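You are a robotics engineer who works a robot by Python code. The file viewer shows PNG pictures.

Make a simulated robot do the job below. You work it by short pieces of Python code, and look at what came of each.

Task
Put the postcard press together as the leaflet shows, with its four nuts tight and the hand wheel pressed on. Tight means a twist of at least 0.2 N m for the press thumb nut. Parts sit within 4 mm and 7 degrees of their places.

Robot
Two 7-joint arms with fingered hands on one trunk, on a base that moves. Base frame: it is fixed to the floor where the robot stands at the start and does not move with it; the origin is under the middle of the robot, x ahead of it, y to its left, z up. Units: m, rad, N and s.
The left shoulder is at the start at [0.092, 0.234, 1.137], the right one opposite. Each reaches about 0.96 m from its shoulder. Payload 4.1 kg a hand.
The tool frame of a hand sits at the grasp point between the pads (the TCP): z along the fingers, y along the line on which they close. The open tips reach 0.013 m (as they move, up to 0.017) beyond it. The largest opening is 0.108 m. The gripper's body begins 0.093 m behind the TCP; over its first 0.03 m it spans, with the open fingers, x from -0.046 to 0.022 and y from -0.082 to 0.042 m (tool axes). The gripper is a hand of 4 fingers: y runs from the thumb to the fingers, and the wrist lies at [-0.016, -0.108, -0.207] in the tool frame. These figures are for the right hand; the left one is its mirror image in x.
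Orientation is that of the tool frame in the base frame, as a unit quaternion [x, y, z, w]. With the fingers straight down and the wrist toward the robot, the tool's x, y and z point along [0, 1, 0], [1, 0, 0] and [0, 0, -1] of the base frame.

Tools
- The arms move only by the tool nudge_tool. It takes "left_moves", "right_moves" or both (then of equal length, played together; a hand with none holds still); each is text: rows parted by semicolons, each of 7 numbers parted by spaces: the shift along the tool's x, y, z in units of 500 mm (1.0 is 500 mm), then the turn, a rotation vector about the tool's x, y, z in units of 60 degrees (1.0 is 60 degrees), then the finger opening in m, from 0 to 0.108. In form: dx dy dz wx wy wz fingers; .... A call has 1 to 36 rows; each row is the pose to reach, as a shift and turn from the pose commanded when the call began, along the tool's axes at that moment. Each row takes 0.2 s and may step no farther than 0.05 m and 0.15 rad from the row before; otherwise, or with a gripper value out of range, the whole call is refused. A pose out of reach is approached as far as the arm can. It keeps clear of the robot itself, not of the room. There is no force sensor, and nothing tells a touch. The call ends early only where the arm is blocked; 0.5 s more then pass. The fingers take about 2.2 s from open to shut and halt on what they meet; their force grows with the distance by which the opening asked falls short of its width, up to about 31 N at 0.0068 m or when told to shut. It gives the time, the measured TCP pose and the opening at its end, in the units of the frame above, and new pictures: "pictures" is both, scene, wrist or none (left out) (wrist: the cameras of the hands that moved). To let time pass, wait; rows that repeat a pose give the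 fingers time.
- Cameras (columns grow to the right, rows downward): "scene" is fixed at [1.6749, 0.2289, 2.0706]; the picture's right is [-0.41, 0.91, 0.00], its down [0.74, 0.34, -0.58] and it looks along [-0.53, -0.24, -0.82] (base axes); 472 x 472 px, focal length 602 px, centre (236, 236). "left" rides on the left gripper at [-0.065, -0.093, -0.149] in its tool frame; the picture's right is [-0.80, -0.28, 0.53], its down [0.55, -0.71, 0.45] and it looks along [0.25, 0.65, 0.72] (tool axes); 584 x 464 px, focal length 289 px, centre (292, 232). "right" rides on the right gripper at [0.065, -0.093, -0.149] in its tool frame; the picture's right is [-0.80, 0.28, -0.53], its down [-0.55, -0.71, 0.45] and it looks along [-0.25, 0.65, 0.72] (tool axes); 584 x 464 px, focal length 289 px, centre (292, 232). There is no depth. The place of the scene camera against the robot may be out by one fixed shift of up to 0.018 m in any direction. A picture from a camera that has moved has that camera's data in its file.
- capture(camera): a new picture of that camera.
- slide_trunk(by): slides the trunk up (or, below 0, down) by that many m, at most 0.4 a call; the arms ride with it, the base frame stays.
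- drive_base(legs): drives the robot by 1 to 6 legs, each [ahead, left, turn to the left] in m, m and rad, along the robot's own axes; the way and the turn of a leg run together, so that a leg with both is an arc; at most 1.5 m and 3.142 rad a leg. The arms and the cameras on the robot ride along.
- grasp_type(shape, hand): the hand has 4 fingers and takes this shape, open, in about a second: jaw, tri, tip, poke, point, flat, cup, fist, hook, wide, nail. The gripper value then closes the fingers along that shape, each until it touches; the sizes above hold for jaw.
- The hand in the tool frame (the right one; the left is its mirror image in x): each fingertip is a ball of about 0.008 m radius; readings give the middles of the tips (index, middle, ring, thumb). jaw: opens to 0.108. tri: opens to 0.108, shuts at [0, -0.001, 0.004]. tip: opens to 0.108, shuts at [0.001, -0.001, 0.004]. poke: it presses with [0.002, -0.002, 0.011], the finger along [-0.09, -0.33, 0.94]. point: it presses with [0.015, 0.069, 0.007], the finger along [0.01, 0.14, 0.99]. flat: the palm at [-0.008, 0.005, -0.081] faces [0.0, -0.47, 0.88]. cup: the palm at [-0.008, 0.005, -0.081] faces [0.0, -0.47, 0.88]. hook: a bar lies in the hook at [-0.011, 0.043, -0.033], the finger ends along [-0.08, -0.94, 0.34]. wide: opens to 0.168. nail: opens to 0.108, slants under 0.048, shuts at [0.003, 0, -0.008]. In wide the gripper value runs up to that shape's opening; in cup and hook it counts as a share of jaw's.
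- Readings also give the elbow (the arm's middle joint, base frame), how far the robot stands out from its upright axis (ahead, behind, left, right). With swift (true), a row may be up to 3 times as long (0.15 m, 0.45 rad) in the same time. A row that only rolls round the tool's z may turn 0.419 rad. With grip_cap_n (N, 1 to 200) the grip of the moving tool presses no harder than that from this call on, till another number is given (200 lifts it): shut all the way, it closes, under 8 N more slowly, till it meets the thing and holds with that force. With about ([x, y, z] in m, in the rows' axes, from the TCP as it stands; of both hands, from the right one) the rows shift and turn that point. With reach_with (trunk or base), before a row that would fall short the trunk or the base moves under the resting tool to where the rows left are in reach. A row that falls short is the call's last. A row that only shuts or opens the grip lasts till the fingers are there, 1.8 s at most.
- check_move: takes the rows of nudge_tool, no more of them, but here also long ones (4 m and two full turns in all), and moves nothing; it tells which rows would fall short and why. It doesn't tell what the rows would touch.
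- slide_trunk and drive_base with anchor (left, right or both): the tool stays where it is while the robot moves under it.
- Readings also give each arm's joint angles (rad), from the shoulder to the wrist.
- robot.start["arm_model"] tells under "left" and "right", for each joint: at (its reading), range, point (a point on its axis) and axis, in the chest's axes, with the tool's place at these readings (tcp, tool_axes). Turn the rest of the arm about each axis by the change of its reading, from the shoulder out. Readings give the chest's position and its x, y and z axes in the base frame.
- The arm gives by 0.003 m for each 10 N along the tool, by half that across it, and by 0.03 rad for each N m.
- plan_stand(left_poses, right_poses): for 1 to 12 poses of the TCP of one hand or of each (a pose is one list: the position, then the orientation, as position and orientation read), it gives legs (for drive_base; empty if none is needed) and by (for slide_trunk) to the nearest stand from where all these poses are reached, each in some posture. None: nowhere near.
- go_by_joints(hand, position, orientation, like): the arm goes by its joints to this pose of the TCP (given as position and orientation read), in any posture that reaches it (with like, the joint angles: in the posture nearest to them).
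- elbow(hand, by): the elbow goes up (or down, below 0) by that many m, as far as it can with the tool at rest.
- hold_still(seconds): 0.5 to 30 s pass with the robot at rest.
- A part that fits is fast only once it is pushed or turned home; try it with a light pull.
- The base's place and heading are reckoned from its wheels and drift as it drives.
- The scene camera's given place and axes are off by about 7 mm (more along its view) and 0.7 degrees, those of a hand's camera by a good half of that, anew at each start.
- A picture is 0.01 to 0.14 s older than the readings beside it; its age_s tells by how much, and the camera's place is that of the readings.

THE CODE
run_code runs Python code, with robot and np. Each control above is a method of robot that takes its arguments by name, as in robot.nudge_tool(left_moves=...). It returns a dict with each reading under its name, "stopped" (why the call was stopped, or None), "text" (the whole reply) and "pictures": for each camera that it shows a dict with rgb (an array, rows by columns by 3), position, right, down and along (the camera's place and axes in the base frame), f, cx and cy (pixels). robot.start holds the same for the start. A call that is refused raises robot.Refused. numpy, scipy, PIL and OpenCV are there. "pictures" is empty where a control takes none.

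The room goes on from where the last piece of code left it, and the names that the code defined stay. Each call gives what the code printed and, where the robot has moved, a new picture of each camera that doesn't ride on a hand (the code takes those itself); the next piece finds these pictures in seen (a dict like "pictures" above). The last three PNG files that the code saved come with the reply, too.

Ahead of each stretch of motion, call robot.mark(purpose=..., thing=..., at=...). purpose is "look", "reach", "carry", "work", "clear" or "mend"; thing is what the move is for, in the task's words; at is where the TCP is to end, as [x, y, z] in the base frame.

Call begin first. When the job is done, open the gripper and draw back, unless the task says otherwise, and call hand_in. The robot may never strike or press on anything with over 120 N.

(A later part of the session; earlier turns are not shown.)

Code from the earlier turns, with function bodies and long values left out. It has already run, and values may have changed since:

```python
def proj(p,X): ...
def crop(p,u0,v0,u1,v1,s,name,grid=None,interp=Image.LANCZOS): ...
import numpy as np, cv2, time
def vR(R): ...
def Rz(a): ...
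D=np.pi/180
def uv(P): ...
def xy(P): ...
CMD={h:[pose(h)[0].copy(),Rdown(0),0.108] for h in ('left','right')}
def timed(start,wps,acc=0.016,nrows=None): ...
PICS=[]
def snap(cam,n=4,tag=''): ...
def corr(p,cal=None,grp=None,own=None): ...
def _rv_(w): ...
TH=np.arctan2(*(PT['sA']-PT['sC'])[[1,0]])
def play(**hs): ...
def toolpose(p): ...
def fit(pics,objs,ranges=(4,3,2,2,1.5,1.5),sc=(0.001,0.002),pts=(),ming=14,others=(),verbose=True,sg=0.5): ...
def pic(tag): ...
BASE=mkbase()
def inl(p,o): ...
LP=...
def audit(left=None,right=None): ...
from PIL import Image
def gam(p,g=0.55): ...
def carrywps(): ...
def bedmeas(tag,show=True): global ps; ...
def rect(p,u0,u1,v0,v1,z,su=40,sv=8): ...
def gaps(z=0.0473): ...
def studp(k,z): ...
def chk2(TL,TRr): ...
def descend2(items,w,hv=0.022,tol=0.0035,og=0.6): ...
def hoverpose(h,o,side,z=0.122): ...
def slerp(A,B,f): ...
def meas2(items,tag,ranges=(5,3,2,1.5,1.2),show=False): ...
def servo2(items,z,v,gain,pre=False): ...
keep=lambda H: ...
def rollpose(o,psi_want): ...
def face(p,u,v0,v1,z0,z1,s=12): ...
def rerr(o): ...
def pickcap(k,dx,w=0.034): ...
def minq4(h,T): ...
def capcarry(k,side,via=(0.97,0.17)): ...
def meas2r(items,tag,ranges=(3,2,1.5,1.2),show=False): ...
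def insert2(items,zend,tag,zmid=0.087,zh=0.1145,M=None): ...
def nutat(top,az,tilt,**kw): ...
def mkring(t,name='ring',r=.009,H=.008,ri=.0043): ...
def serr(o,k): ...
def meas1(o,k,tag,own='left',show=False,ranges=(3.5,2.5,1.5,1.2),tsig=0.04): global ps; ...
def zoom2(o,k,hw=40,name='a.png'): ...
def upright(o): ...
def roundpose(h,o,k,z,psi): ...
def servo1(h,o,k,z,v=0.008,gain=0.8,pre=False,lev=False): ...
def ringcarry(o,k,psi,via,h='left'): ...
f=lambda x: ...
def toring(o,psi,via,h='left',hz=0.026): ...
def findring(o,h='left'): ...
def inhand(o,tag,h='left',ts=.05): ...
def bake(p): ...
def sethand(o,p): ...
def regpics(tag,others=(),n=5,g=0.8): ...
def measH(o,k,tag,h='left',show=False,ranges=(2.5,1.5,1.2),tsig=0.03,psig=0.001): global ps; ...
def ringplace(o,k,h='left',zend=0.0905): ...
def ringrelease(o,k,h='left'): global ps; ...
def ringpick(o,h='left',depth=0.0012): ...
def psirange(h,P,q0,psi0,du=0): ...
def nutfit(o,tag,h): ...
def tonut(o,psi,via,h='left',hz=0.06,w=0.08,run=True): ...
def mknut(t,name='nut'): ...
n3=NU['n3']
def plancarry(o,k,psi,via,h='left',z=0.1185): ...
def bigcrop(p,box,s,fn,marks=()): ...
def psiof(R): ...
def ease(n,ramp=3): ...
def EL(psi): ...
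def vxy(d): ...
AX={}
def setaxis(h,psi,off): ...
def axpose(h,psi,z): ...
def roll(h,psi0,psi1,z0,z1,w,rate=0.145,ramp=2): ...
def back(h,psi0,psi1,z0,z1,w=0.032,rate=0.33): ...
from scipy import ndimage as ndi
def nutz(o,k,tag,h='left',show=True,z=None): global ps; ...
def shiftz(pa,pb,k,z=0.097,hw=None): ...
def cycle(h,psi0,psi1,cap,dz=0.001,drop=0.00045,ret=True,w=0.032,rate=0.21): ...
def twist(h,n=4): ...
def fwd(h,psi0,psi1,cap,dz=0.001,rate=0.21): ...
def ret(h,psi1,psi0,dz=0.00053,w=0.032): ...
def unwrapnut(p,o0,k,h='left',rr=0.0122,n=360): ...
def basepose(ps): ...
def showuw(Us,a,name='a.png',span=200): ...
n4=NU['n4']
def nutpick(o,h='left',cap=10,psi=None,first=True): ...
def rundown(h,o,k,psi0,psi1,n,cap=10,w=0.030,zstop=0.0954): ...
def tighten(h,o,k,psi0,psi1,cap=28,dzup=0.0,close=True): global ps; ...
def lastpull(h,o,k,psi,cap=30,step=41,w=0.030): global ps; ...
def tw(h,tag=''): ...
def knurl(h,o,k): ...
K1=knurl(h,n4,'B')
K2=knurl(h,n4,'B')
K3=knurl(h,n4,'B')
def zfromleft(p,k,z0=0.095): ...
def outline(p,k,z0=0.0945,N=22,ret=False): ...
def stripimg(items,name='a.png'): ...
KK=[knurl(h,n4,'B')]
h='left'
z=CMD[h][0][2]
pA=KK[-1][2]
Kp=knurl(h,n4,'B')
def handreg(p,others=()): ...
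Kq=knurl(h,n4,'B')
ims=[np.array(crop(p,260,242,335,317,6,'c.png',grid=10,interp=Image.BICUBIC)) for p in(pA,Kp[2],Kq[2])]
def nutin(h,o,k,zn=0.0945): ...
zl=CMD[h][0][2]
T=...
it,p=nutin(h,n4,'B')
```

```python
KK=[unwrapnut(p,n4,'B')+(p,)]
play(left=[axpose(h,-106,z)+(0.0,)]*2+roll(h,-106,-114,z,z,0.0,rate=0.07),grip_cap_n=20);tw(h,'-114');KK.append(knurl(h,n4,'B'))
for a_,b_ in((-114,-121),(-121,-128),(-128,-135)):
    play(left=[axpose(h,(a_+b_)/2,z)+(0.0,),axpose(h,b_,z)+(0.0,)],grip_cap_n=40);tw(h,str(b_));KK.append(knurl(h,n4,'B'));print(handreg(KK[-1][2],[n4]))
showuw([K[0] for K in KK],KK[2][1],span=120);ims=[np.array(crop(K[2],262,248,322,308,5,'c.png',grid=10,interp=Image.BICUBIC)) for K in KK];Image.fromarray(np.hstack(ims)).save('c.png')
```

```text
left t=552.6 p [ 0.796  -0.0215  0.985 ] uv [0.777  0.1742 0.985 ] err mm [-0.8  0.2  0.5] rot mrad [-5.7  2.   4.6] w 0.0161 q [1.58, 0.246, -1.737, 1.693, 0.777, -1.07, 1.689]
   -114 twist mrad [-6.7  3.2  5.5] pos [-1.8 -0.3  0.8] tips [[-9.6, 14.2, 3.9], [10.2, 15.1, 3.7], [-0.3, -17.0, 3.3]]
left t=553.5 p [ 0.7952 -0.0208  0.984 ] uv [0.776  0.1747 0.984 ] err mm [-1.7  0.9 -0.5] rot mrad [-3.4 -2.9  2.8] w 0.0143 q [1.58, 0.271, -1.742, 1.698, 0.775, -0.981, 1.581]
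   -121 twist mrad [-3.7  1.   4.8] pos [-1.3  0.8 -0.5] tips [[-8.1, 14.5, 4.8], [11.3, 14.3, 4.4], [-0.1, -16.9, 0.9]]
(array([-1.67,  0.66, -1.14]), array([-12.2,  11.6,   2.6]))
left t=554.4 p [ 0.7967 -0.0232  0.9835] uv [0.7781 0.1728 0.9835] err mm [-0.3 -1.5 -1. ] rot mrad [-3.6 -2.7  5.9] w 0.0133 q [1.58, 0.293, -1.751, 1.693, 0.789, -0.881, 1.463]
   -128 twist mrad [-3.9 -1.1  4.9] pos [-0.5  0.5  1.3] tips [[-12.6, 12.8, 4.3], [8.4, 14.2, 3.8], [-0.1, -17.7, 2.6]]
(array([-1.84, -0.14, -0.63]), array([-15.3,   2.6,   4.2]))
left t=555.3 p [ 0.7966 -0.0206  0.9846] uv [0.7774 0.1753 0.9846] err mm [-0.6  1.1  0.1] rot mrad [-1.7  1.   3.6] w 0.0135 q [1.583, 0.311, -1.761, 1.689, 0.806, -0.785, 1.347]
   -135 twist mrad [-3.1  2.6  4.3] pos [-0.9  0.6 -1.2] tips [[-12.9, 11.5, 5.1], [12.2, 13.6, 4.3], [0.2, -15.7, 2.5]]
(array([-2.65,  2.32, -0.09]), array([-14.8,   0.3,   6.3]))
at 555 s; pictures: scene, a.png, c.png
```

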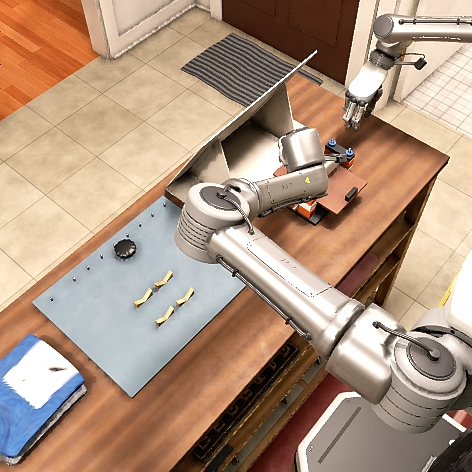

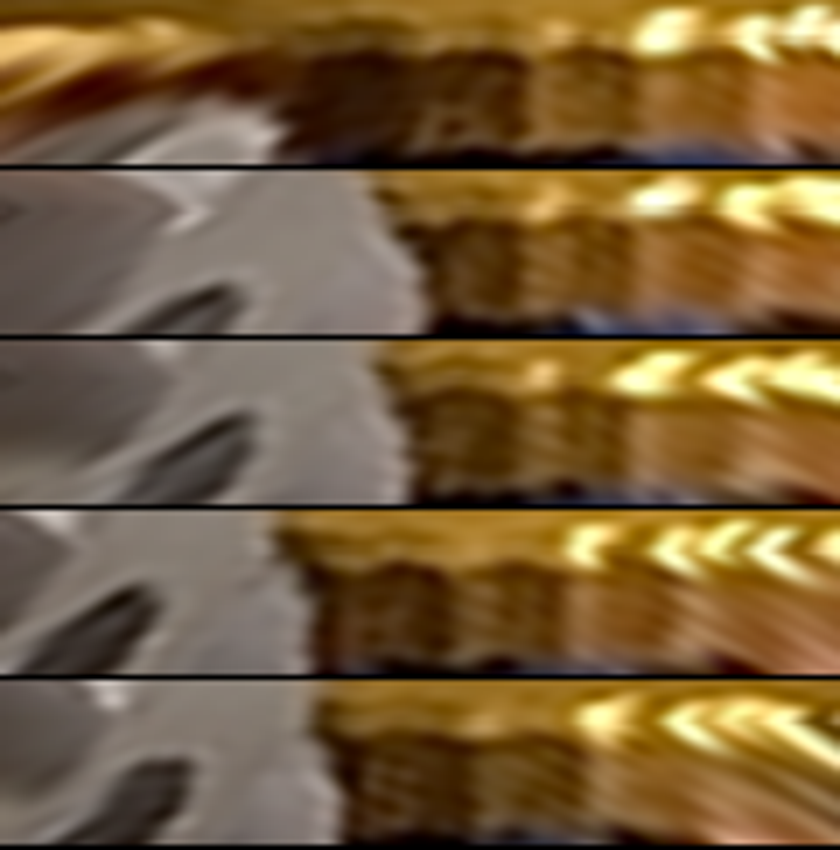

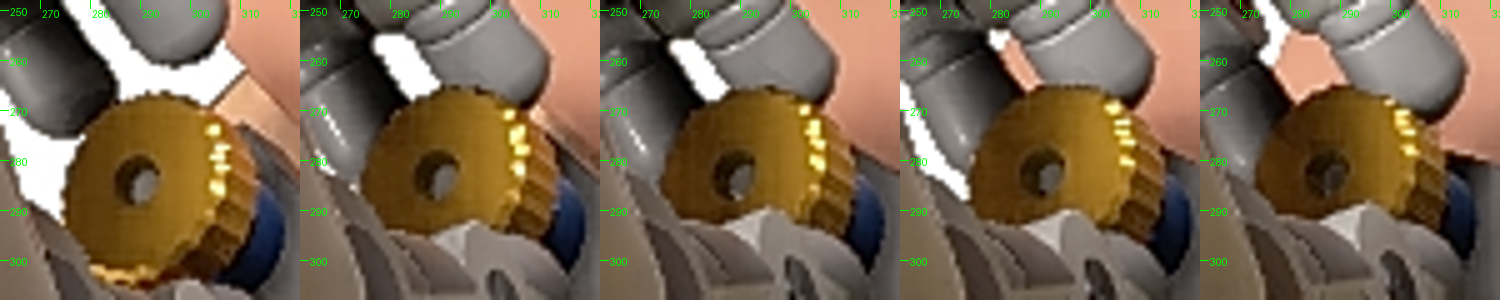

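```python
KK=KK[-2:]
for a_,b_ in((-135,-142),(-142,-149)):
    play(left=[axpose(h,(a_+b_)/2,z)+(0.0,),axpose(h,b_,z)+(0.0,)]);tw(h,str(b_));KK.append(knurl(h,n4,'B'));print(handreg(KK[-1][2],[n4]))
showuw([K[0] for K in KK],KK[2][1],span=120);ims=[np.array(crop(K[2],262,248,322,308,6,'c.png',grid=10,interp=Image.BICUBIC)) for K in KK];Image.fromarray(np.hstack(ims)).save('c.png')
```

```text
left t=556.2 p [ 0.7944 -0.0194  0.9843] uv [0.7749 0.1759 0.9843] err mm [-2.9  2.3 -0.2] rot mrad [-2.8  6.6  1.9] w 0.0133 q [1.593, 0.328, -1.777, 1.682, 0.845, -0.682, 1.222]
   -142 twist mrad [-2.   9.4  4.7] pos [-3.1  2.2  0.2] tips [[-10.0, 11.1, 3.8], [7.3, 17.3, 3.6], [0.2, -15.7, 2.5]]
(array([-2.93,  2.75, -0.45]), array([-12.3,  11.1,   5.2]))
left t=557.1 p [ 0.7959 -0.0193  0.9834] uv [0.7764 0.1763 0.9834] err mm [-1.6  2.4 -1.1] rot mrad [ 2.   6.  -2.5] w 0.0141 q [1.665, 0.326, -1.871, 1.662, 0.911, -0.506, 1.136]
   -149 twist mrad [ 2.1 10.3 -2.5] pos [-2.   4.4  0.2] tips [[-8.8, 13.1, 3.9], [13.5, 13.1, 4.0], [0.2, -14.7, 2.5]]
(array([-3.02,  4.56, -1.21]), array([-8.5, 15.1, -3.1]))
at 557 s; pictures: scene, a.png, c.png
```

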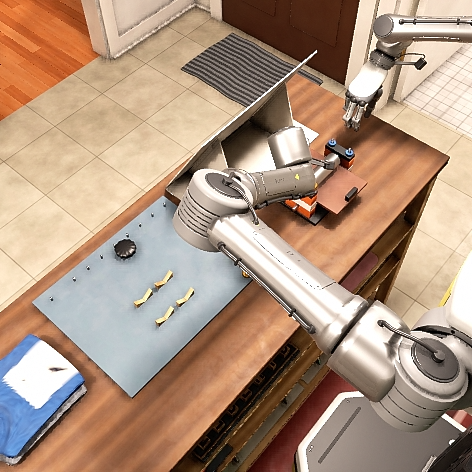

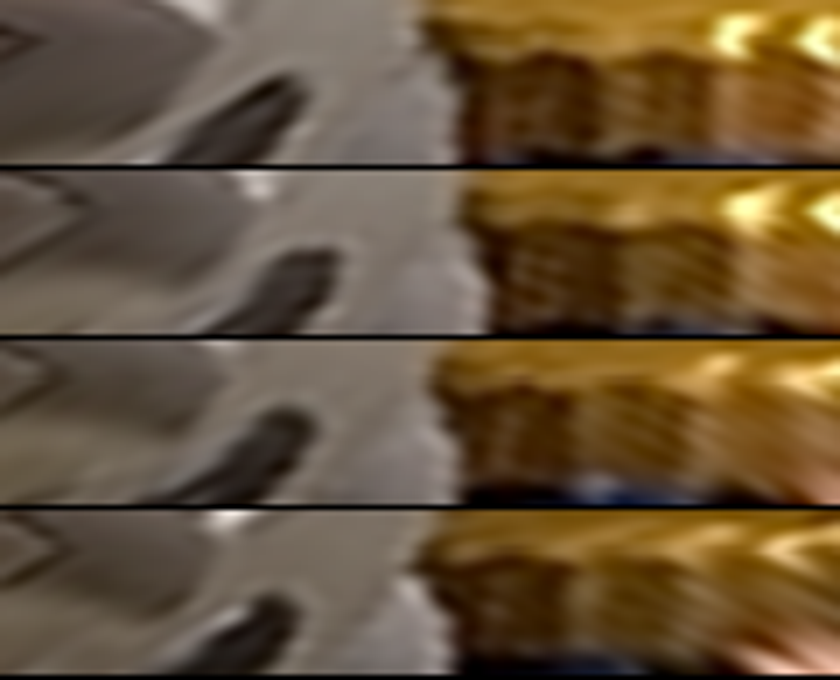

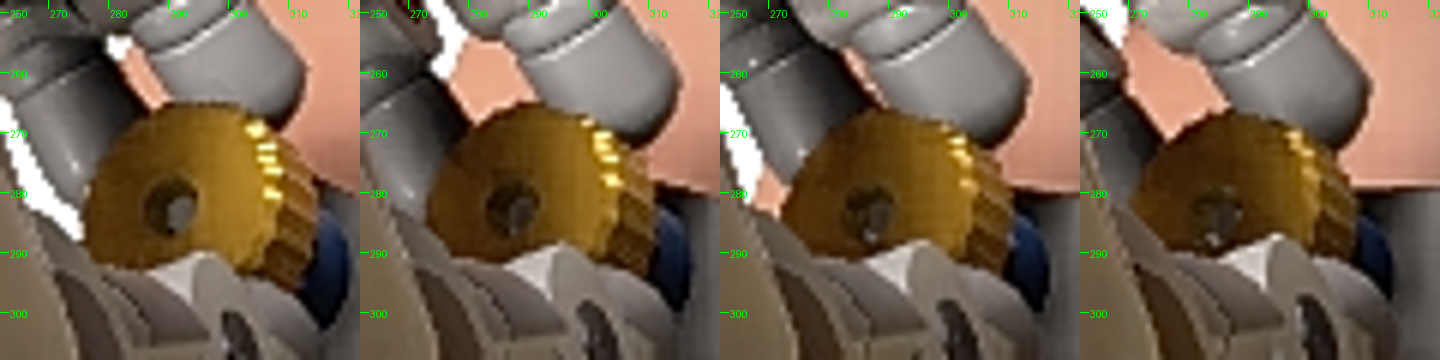

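```python
pB=CMD[h][0].copy();AX[h]['P']=AX[h]['P']+(studp('A',0)-studp('B',0));AX[h]['off']=np.array([0.0012,0.0002,0]);pA_,RA_=axpose(h,-106,z)
lw=[dict(p=pB+[0,0,0.024],v=0.012,r=0.006),dict(p=pA_+[0,0,0.024],R=RA_,r=0.006,v=0.02),dict(p=pA_,v=0.008)]
T=timed([pB,CMD[h][1],0.034],lw);print(len(T),minq4(h,T));audit(left=T)
robot.mark(purpose='reach',thing='thumb nut',at=pA_.tolist())
play(left=[(pB,CMD[h][1],0.034)]+T);tw(h,'open');it,p=nutin(h,n3,'A');crop(p,255,240,335,320,9,'c.png',grid=10,interp=Image.BICUBIC)
```

```text
11 1.651641300301419
left ik err 0.0001 margin 0.61 end q [ 1.53  0.21 -1.68  1.8   0.75 -1.31  1.85] leaflet gap 0.084
right ik err 0.0000 margin 0.56 end q [ 0.75  1.28 -0.83  1.36  2.1  -1.3  -1.4 ] leaflet gap 0.099
arm gap 0.168
left t=561.0 p [0.8111 0.0274 0.9888] uv [0.7797 0.2253 0.9888] err mm [ 0.8 -0.8  4.3] rot mrad [-5.8  1.6 -3.4] w 0.0339 q [1.621, 0.215, -1.761, 1.827, 0.778, -1.232, 1.937]
   open twist mrad [-4.4  4.9 -2.9] pos [-0.5  0.1  2.2] tips [[-8.9, 24.9, 5.5], [9.0, 23.6, 3.3], [2.4, -24.6, 2.8]]
   nut in tool [ 0.2 -0.1 18.1] (109, np.float64(0.5963302752293578)) rel stud [-0.7  0.4 94.5]
at 561 s; pictures: scene, c.png
```

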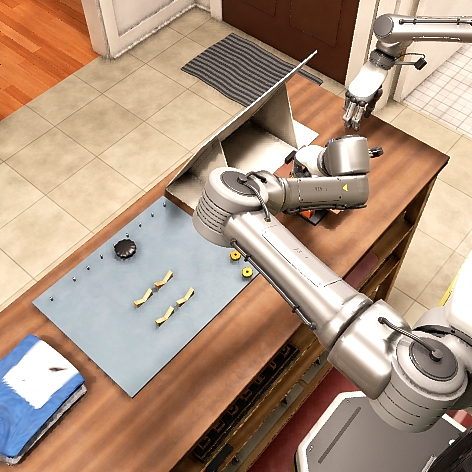

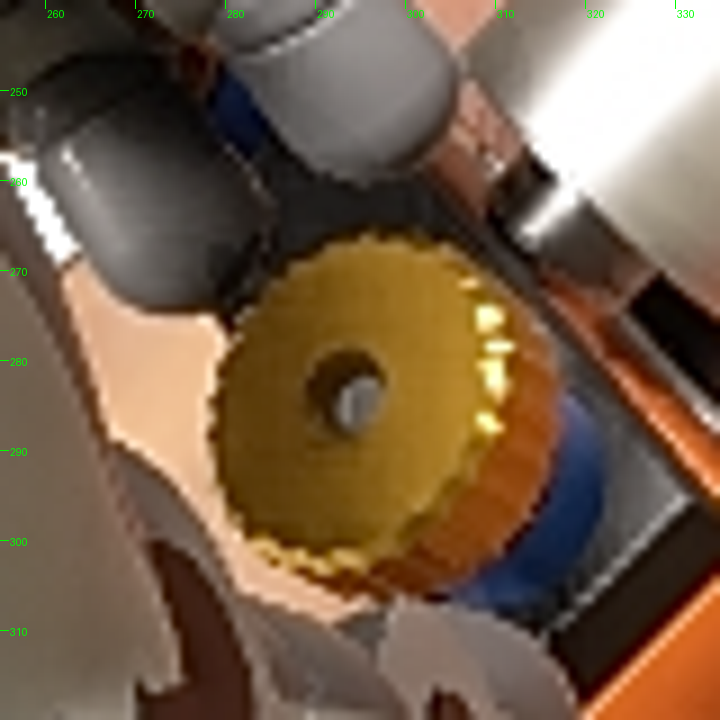

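```python
KK=[unwrapnut(p,n3,'A')+(p,)];AX[h]['off']=np.array([0.0024,0.0002,0]);zA=z-0.0023
robot.mark(purpose='work',thing='thumb nut',at=axpose(h,-149,zA)[0].tolist())
play(left=[axpose(h,-106,zA)+(0.031,)]+[axpose(h,-106,zA)+(0.0,)]*2+roll(h,-106,-114,zA,zA,0.0,rate=0.07),grip_cap_n=20);tw(h,'-114');KK.append(knurl(h,n3,'A'))
for a_,b_ in((-114,-128),(-128,-135),(-135,-142)):
    play(left=roll(h,a_,b_,zA,zA,0.0,rate=0.065,ramp=1),grip_cap_n=40);tw(h,str(b_));KK.append(knurl(h,n3,'A'));print(handreg(KK[-1][2],[n3]))
showuw([K[0] for K in KK],KK[2][1],span=120);ims=[np.array(crop(K[2],262,248,322,308,5,'c.png',grid=10,interp=Image.BICUBIC)) for K in KK];Image.fromarray(np.hstack(ims)).save('c.png')
```

```text
left t=562.9 p [0.8101 0.0282 0.9841] uv [0.7785 0.2259 0.9841] err mm [ 0.7 -0.7  1.9] rot mrad [-5.   3.9  0.2] w 0.023 q [1.613, 0.243, -1.777, 1.834, 0.735, -1.136, 1.836]
   -114 twist mrad [-5.7  4.5  1.4] pos [-0.   0.1  2.4] tips [[-9.0, 16.1, 2.8], [9.8, 16.4, 2.5], [0.2, -16.7, 1.9]]
left t=564.2 p [0.8104 0.0282 0.9844] uv [0.7788 0.2259 0.9844] err mm [ 0.7 -0.8  2.2] rot mrad [-2.7 -0.9 -0.4] w 0.0184 q [1.611, 0.295, -1.796, 1.84, 0.707, -0.948, 1.628]
   -128 twist mrad [-4.7  1.   1. ] pos [-0.2  1.4  2.7] tips [[-10.4, 13.7, 3.3], [9.6, 14.2, 2.4], [-0.4, -16.3, 1.9]]
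(array([-1.7 ,  0.66,  1.58]), array([-14.1,   2.3,  -0. ]))
left t=565.1 p [0.8104 0.0281 0.9844] uv [0.7788 0.2259 0.9844] err mm [ 0.5 -0.9  2.2] rot mrad [-1.  -1.7  9.1] w 0.0181 q [1.616, 0.314, -1.806, 1.833, 0.714, -0.848, 1.524]
   -135 twist mrad [-2.7  1.2  9.7] pos [ 0.9 -0.1  2.8] tips [[-10.4, 13.7, 3.3], [9.6, 14.2, 2.4], [-0.4, -16.3, 1.9]]
(array([-2.07,  1.13,  2.48]), array([-11.6,  -4.9,  11.7]))
left t=566.1 p [0.8109 0.0286 0.9839] uv [0.7792 0.2265 0.9839] err mm [ 0.8 -0.4  1.7] rot mrad [-3.4  2.2  1.9] w 0.0182 q [1.637, 0.325, -1.855, 1.815, 0.707, -0.714, 1.443]
   -142 twist mrad [-3.3  3.8  2.5] pos [ 0.5 -0.1  2.8] tips [[-10.4, 13.7, 3.3], [8.7, 14.9, 1.9], [-0.4, -16.3, 1.9]]
(array([-1.67,  0.94,  2.04]), array([-13.9,   1.1,   5.7]))
at 566 s; pictures: scene, a.png, c.png
```

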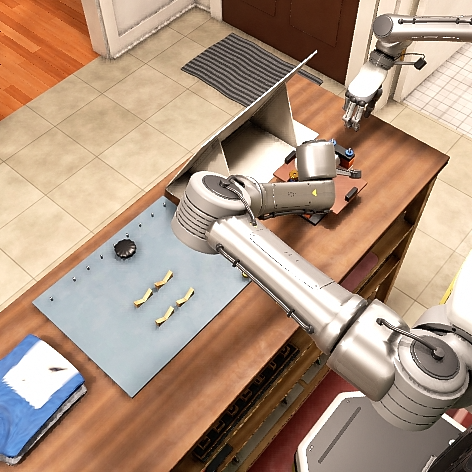

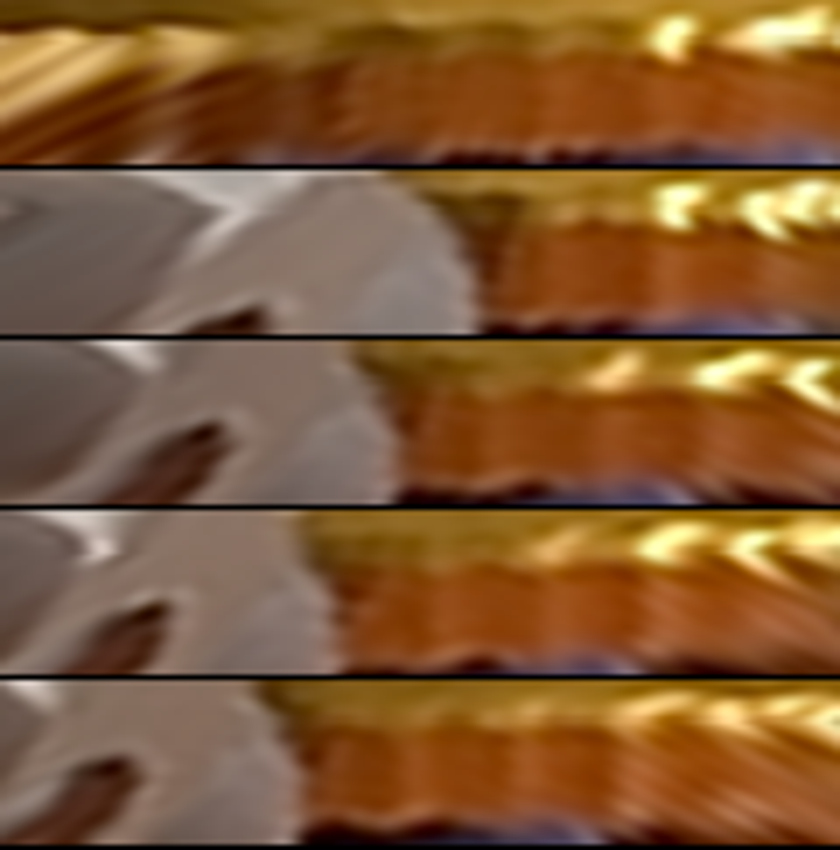

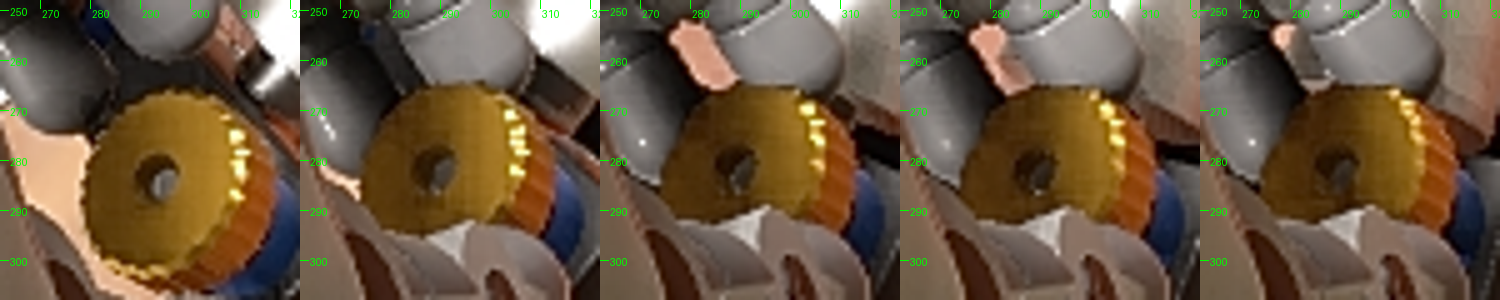

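```python
KK=KK[-1:]
for a_,b_ in((-142,-149),(-149,-156)):
    play(left=roll(h,a_,b_,zA,zA,0.0,rate=0.065,ramp=1));tw(h,str(b_));KK.append(knurl(h,n3,'A'));print(handreg(KK[-1][2],[n3]))
showuw([K[0] for K in KK],KK[1][1],span=120);ims=[np.array(crop(K[2],262,248,322,308,7,'c.png',grid=10,interp=Image.BICUBIC)) for K in KK];Image.fromarray(np.hstack(ims)).save('c.png')
```

```text
left t=567.0 p [0.8108 0.0288 0.9837] uv [0.779  0.2266 0.9837] err mm [ 0.5 -0.2  1.5] rot mrad [-4.8  3.6  5.9] w 0.0185 q [1.653, 0.333, -1.878, 1.799, 0.73, -0.606, 1.333]
   -149 twist mrad [-2.7  5.5  7.5] pos [-1.3  1.3  1.6] tips [[-8.9, 13.9, 2.8], [10.1, 15.0, 1.6], [-0.4, -16.3, 1.9]]
(array([-1.98,  1.16,  1.86]), array([-15.1,   4.4,   8.8]))
left t=568.0 p [0.8112 0.0291 0.9837] uv [0.7793 0.227  0.9837] err mm [0.7 0.1 1.5] rot mrad [-1.5  1.3  5.7] w 0.0184 q [1.686, 0.337, -1.916, 1.78, 0.785, -0.482, 1.211]
   -156 twist mrad [-3.6  4.5  5.1] pos [-0.7  0.5  2.7] tips [[-8.9, 15.6, 2.9], [11.9, 14.8, 3.5], [-0.4, -16.3, 1.9]]
(array([-1.66,  1.81,  1.78]), array([-12.7,   3.9,   7.6]))
at 568 s; pictures: scene, a.png, c.png
```

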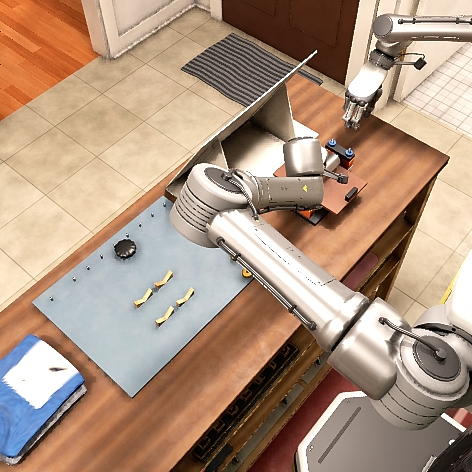

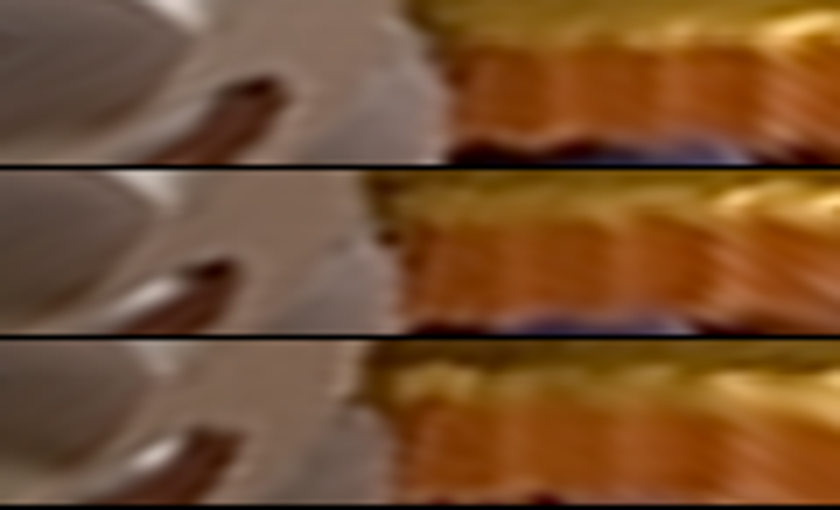

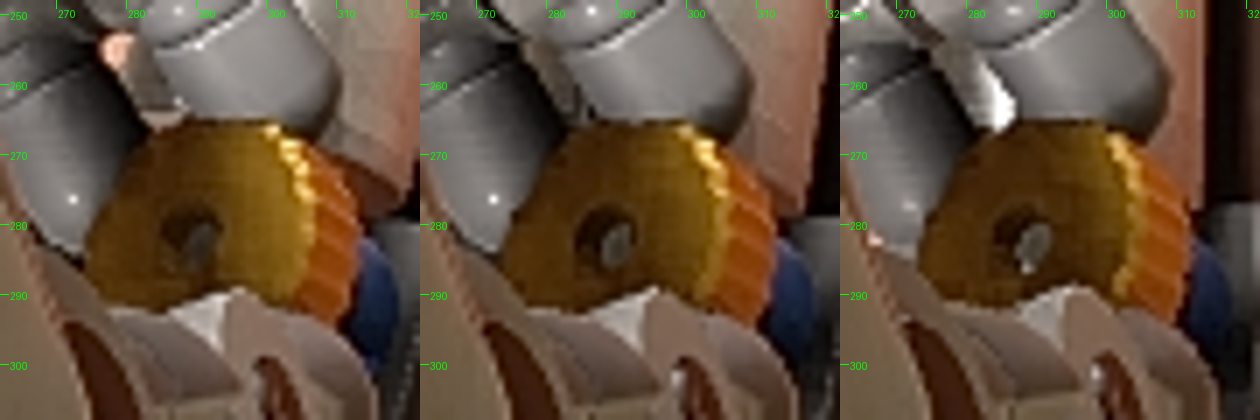

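```python
import cv2
from scipy.optimize import least_squares
def relpose(pa,pb,show=None):
    """motion of a hand camera between two pictures, from tracked features; depths from table, floor"""
    A=cv2.cvtColor(pa['rgb'],cv2.COLOR_RGB2GRAY);B=cv2.cvtColor(pb['rgb'],cv2.COLOR_RGB2GRAY)
    f=cv2.goodFeaturesToTrack(A,900,0.01,6,blockSize=5);g,st,er=cv2.calcOpticalFlowPyrLK(A,B,f,None,winSize=(13,13),maxLevel=2,criteria=(3,60,0.001))
    f2,st2,_=cv2.calcOpticalFlowPyrLK(B,A,g,None,winSize=(13,13),maxLevel=2,criteria=(3,60,0.001))
    k=(st[:,0]==1)&(np.linalg.norm((f2-f)[:,0],axis=1)<0.1);f=f[k,0]+0.5;g=g[k,0]+0.5;c=corr(pa)
    d=c['along']+np.outer((f[:,0]-c['cx'])/c['f'],c['right'])+np.outer((f[:,1]-c['cy'])/c['f'],c['down']);pos=c['position'];t,R=toolpose(pa)
    S=np.zeros(len(f));keep=np.ones(len(f),bool)
    for i,di in enumerate(d):
        s=3.0/np.linalg.norm(di)
        if di[2]<-0.05:
            s=min(s,pos[2]/-di[2]);s1=(0.8635-pos[2])/di[2];q=uv(pos+di*s1)
            if 0.35<q[0]<1.9 and -0.12<q[1]<0.40: s=s1
            for zz in(0.96,0.92,0.885):
                s2=(zz-pos[2])/di[2];q=uv(pos+di*s2)
                if abs(q[0]-0.6996)<0.095 and abs(q[1]-0.1995)<(0.04 if zz>0.95 else 0.105): s=s2;break
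        S[i]=s
    hand=(f[:,0]<325)&(f[:,1]>135)&(f[:,1]<385) if pa['cam']=='left' else (f[:,0]>259)&(f[:,1]>135)&(f[:,1]<385)
    X=(pos+d*S[:,None])[~hand];g=g[~hand];f=f[~hand]
    def res(x):
        Rr=_rv_(x[3:]);c2=dict(c);c2['position']=t+x[:3]+Rr@(pos-t)
        for n in('right','down','along'): c2[n]=Rr@c[n]
        return (proj(c2,X)-g).ravel()
    r=least_squares(res,np.zeros(6),loss='cauchy',f_scale=0.1,x_scale=0.001);e=np.linalg.norm(r.fun.reshape(-1,2),axis=1)
    if show:
        im=cv2.resize(pa['rgb'],None,fx=2,fy=2)
        for a_,e_ in zip(f,e): cv2.circle(im,(int(a_[0]*2),int(a_[1]*2)),3,(0,255,0) if e_<0.25 else (255,0,0),1)
        Image.fromarray(im).save(show)
    return 'shift uv',(uv(r.x[:3])*1000).round(2),'turn mrad',(uv(r.x[3:])*1000).round(2),len(X),round(float(np.mean(e<0.25)),2)
play(left=[axpose(h,-156,zA)+(0.034,)]);tw(h,'open');Ko=knurl(h,n3,'A')
print(relpose(KK[-1][2],Ko[2],'a.png'))
print('B 22N',relpose(gam(pic('lkn352'),.8),gam(pic('lkn353'),.8)));print('B 30N',relpose(gam(pic('Ln4t349'),.8),gam(pic('lkn351'),.8)));print('B axial',relpose(gam(pic('lkn356'),.8),gam(pic('lkn357'),.8)))
showuw([KK[-1][0],Ko[0]],Ko[1],name='b.png',span=120)
```

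```text
left t=569.5 p [0.8108 0.0281 0.9827] uv [0.7792 0.2259 0.9827] err mm [ 0.3 -0.9  0.5] rot mrad [-4.1 -1.8  0. ] w 0.0346 q [1.686, 0.335, -1.92, 1.777, 0.789, -0.476, 1.204]
   open twist mrad [-0.8  1.6 -0.3] pos [ 0.5 -0.1 -0.2] tips [[-9.7, 23.5, 5.8], [10.1, 23.5, 3.7], [1.7, -25.8, 2.6]]
('shift uv', array([ 0.83, -0.63, -0.55]), 'turn mrad', array([ 4.76, -5.87, -1.23]), 194, 0.23)
B 22N ('shift uv', array([ 0.89,  0.77, -0.5 ]), 'turn mrad', array([ 1.5 , -3.02, -3.14]), 228, 0.43)
B 30N ('shift uv', array([-2.86,  2.56, -0.54]), 'turn mrad', array([ 2.73, -2.98, -3.41]), 158, 0.17)
B axial ('shift uv', array([-1.1 , -0.45, -2.  ]), 'turn mrad', array([-1.54,  2.53, -3.34]), 261, 0.35)
at 569 s; pictures: scene, a.png, b.png
```

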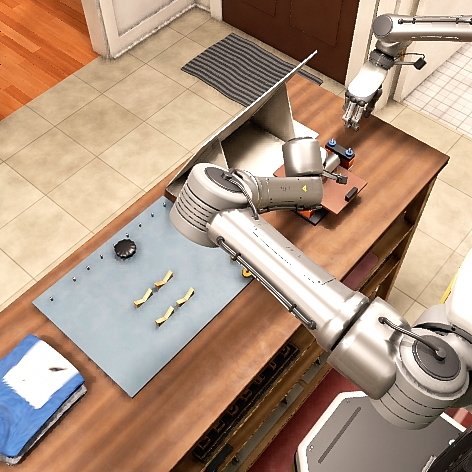

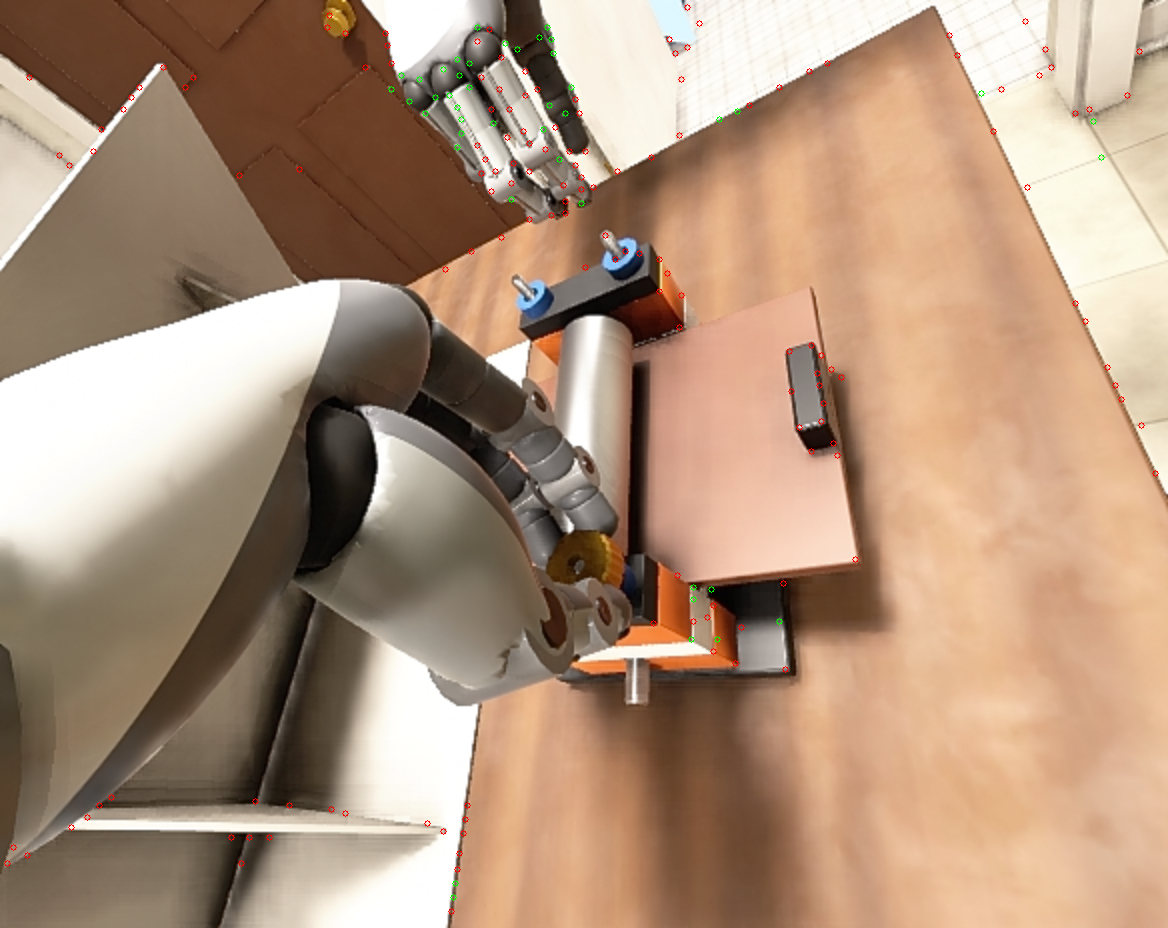

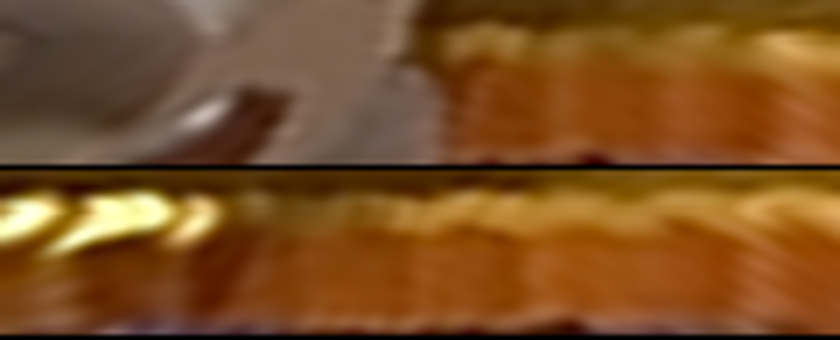

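```python
def relpose(pa,pb,show=None,sg=1.3):
    G=lambda p:ndi.gaussian_filter(p['rgb'].astype(float).mean(2),sg)
    A,B=G(pa),G(pb);gy,gx=np.gradient(A);m=np.hypot(gx,gy)>3.0;m[:6]=m[-6:]=False;m[:,:6]=m[:,-6:]=False
    V,U=np.mgrid[:464,:584];Ux=U if pa['cam']=='left' else 583-U
    m&=~((Ux<325)&(V>130)&(V<440-0.25*Ux));vv,uu=np.nonzero(m);c=corr(pa);pos=c['position'];t,R=toolpose(pa)
    d=c['along']+np.outer((uu+.5-c['cx'])/c['f'],c['right'])+np.outer((vv+.5-c['cy'])/c['f'],c['down']);dz=np.minimum(d[:,2],-1e-3)
    S=np.minimum(2.2/np.linalg.norm(d,axis=1),pos[2]/-dz);UV=lambda X:X@Rz(TH)
    s1=(0.8635-pos[2])/dz;q=UV(pos+d*s1[:,None]);k=(q[:,0]>0.28)&(q[:,0]<1.9)&(q[:,1]>-0.13)&(q[:,1]<0.42);S[k]=s1[k];drop=k&(q[:,1]<0.09)&(q[:,0]<0.99)
    for zz,du,dv in((0.885,0.105,0.08),(0.92,0.07,0.105),(0.96,0.095,0.04)):
        s2=(zz-pos[2])/dz;q=UV(pos+d*s2[:,None]);k=(abs(q[:,0]-0.6996)<du)&(abs(q[:,1]-0.1995)<dv);S[k]=s2[k]
    oh='right' if pa['cam']=='left' else 'left';po,Ro=pa['cmd'][oh][:2]
    for zz in np.arange(0,0.5,0.03):
        w=po-Ro[:,2]*zz-Ro[:,1]*max(zz-0.1,0)*0.7-pos;drop|=np.linalg.norm(np.cross(d/np.linalg.norm(d,axis=1)[:,None],w),axis=1)<0.05+0.25*zz
    for L in LP[::3]:
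        if L[2]>0.9: drop|=(np.linalg.norm(np.cross(d/np.linalg.norm(d,axis=1)[:,None],L-pos),axis=1)<0.02)&(d@(L-pos)>0)
    X=(pos+d*S[:,None])[~drop];vv=vv[~drop];uu=uu[~drop];a=A[vv,uu];Bs=ndi.spline_filter(B)
    def res(x):
        Rr=_rv_(x[3:6]);c2=dict(c);c2['position']=t+x[:3]+Rr@(pos-t)
        for n in('right','down','along'): c2[n]=Rr@c[n]
        g=proj(c2,X)-0.5;return ndi.map_coordinates(Bs,g.T[::-1],order=3,prefilter=False,mode='nearest')*(1+x[6]*10)+x[7]*1000-a
    r=least_squares(res,np.zeros(8),loss='cauchy',f_scale=2,x_scale=0.001,diff_step=None)
    if show:
        im=pa['rgb'].copy();im[vv,uu]=np.where((abs(r.fun)<3)[:,None],[0,255,0],[255,0,0]);Image.fromarray(im).resize((1168,928)).save(show)
    return 'shift uv',(uv(r.x[:3])*1000).round(2),'turn mrad',(uv(r.x[3:6])*1000).round(2),len(X),round(float(np.mean(abs(r.fun)<3)),2)
print('A',relpose(KK[-1][2],Ko[2],'a.png'))
print('B 22N',relpose(gam(pic('lkn352'),.8),gam(pic('lkn353'),.8)));print('B 30N',relpose(gam(pic('Ln4t349'),.8),gam(pic('lkn351'),.8)));print('B axial',relpose(gam(pic('lkn356'),.8),gam(pic('lkn357'),.8)))
print('B open-open',relpose(gam(pic('lkn351'),.8),gam(pic('lkn353'),.8)))
```

```text
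A ('shift uv', array([ 0.46, -1.01, -2.23]), 'turn mrad', array([ 1.05, -2.6 , -4.59]), 21842, 0.66)
B 22N ('shift uv', array([ 0.93,  0.78, -0.45]), 'turn mrad', array([ 0.27, -1.78, -3.56]), 32032, 0.69)
B 30N ('shift uv', array([-2.58,  2.41, -0.32]), 'turn mrad', array([ 1.46, -3.01, -3.13]), 31629, 0.54)
B axial ('shift uv', array([-1.12, -0.54, -2.07]), 'turn mrad', array([-0.76,  3.32, -3.68]), 34614, 0.7)
B open-open ('shift uv', array([-0.21,  1.84, -0.12]), 'turn mrad', array([0.09, 2.48, 4.6 ]), 32313, 0.6)
at 569 s; pictures: a.png
```

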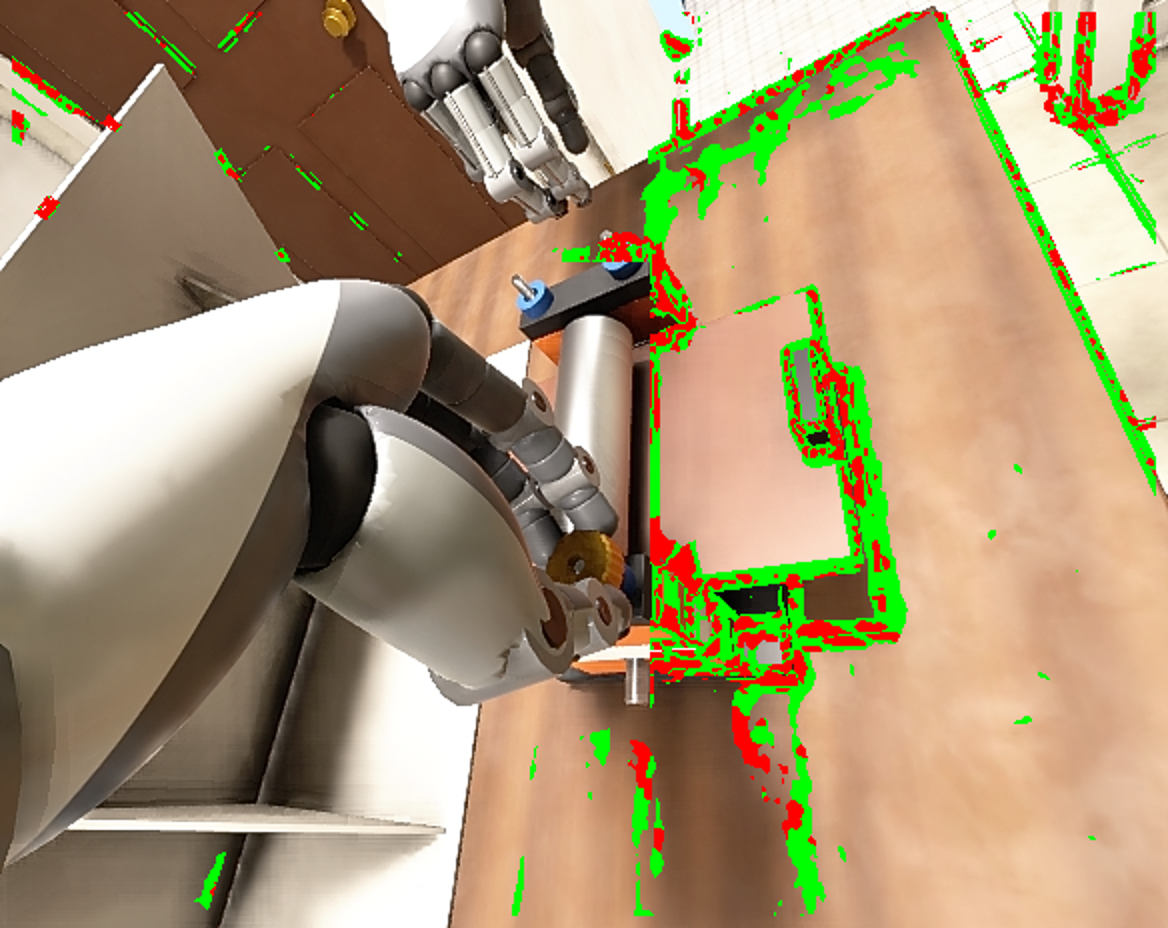

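```python
KK=[Ko]
play(left=[axpose(h,-156,zA)+(0.0,)]*2+roll(h,-156,-164,zA,zA,0.0,rate=0.07),grip_cap_n=40);tw(h,'-164');KK.append(knurl(h,n3,'A'))
for a_,b_ in((-164,-172.2),(-172.2,-180.4)):
    play(left=roll(h,a_,b_,zA,zA,0.0,rate=0.075,ramp=1));tw(h,str(b_));KK.append(knurl(h,n3,'A'));print(handreg(KK[-1][2],[n3]))
showuw([K[0] for K in KK],KK[2][1],span=120);ims=[np.array(crop(K[2],262,248,322,308,6,'c.png',grid=10,interp=Image.BICUBIC)) for K in KK];Image.fromarray(np.hstack(ims)).save('c.png')
```

```text
left t=571.6 p [0.8107 0.0297 0.9828] uv [0.7787 0.2275 0.9828] err mm [-0.1  0.8  0.6] rot mrad [-2.9  2.8  2.3] w 0.016 q [1.738, 0.323, -1.983, 1.747, 0.862, -0.325, 1.07]
   -164 twist mrad [-2.8  4.3  2.1] pos [-0.3  1.4  0.3] tips [[-10.5, 14.4, 4.8], [11.4, 15.0, 2.7], [0.2, -15.6, 2.2]]
left t=572.5 p [0.8102 0.0286 0.9825] uv [0.7785 0.2263 0.9825] err mm [-0.8 -0.1  0.3] rot mrad [-4.3 -1.2  5.4] w 0.0136 q [1.834, 0.281, -2.1, 1.707, 0.977, -0.122, 0.941]
   -172.2 twist mrad [-2.8 -0.5  6. ] pos [-0.2  0.6 -0.1] tips [[-11.1, 12.8, 4.2], [8.5, 15.7, 3.8], [0.0, -15.7, 3.0]]
(array([-1.19,  1.41, -0.31]), array([-14.9,   1.9,   7.5]))
left t=573.4 p [0.8119 0.0309 0.9825] uv [0.7796 0.2289 0.9825] err mm [0.6 2.4 0.3] rot mrad [4.7 3.7 5.2] w 0.0144 q [1.937, 0.208, -2.253, 1.655, 1.031, 0.127, 0.883]
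   -180.4 twist mrad [6.3 4.8 5.9] pos [ 1.3  2.6 -0.2] tips [[-8.5, 12.9, 3.7], [10.5, 17.2, 4.5], [0.4, -14.8, 1.7]]
(array([-1.12,  3.24, -0.55]), array([-6.8,  8. ,  5.3]))
at 573 s; pictures: scene, a.png, c.png
```

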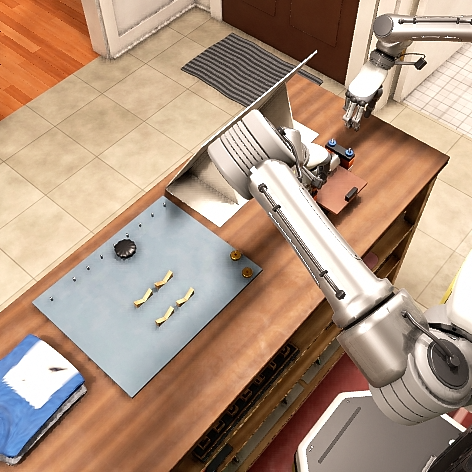

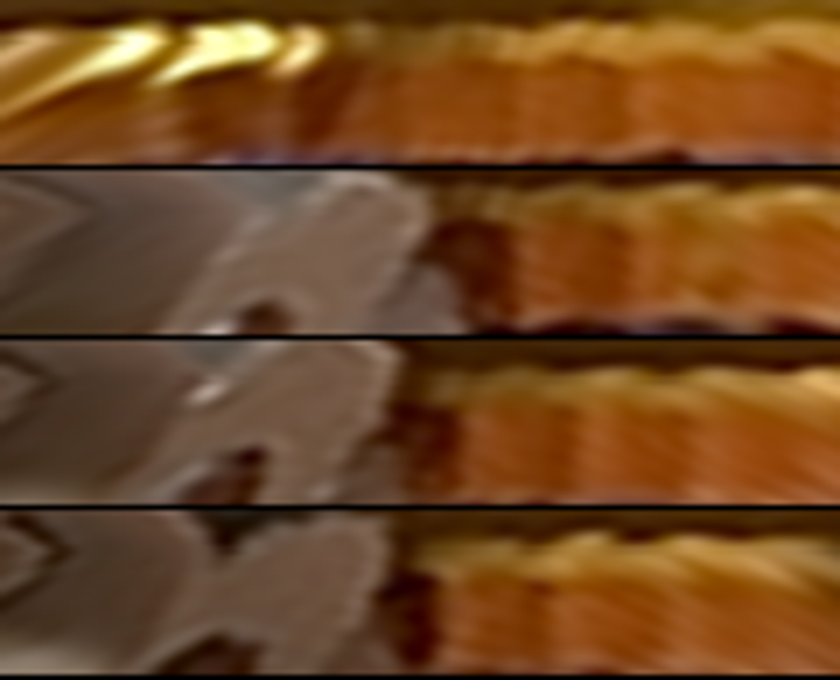

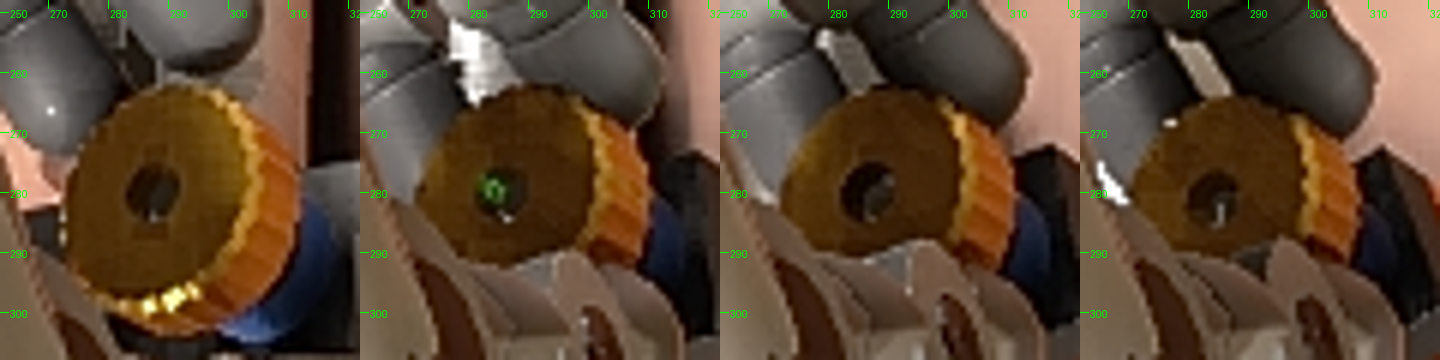

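```python
KK=KK[-1:]
for a_,b_,o0,o1 in((-180.4,-188.6,0.0024,0.0),(-188.6,-196.8,0.0,-0.0005)):
    T=[]
    for f in(0.5,1):
        AX[h]['off']=np.array([o0+(o1-o0)*f,0.0002,0]);T.append(axpose(h,a_+(b_-a_)*f,zA)+(0.0,))
    play(left=T);tw(h,str(b_));KK.append(knurl(h,n3,'A'));print(handreg(KK[-1][2],[n3]))
showuw([K[0] for K in KK],KK[1][1],span=120);ims=[np.array(crop(K[2],262,248,322,308,8,'c.png',grid=10,interp=Image.BICUBIC)) for K in KK];Image.fromarray(np.hstack(ims)).save('c.png')
```

```text
left t=574.3 p [0.8124 0.0305 0.9824] uv [0.7802 0.2287 0.9824] err mm [1.7 4.3 0.2] rot mrad [ 6.1  1.7 -1. ] w 0.0148 q [2.002, 0.126, -2.391, 1.573, 0.984, 0.36, 0.899]
   -188.6 twist mrad [ 5.   4.7 -1. ] pos [0.7 4.2 0.1] tips [[-10.2, 13.2, 3.8], [10.8, 15.7, 4.8], [0.4, -14.8, 1.7]]
(array([0.74, 5.59, 1.08]), array([-1.8,  9.7, -2.2]))
left t=575.2 p [0.8105 0.0264 0.9819] uv [0.7793 0.2242 0.9819] err mm [ 0.1  0.7 -0.3] rot mrad [4.5 0.2 1.1] w 0.0141 q [1.972, 0.106, -2.423, 1.457, 0.759, 0.501, 1.005]
   -196.8 twist mrad [4.9 1.3 2.5] pos [-0.3  2.4 -0.5] tips [[-12.2, 14.3, 4.4], [10.8, 14.6, 2.7], [0.4, -14.8, 1.7]]
(array([-0.04,  3.02, -0.59]), array([-1.9,  9. ,  4.3]))
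at 575 s; pictures: scene, a.png, c.png
```

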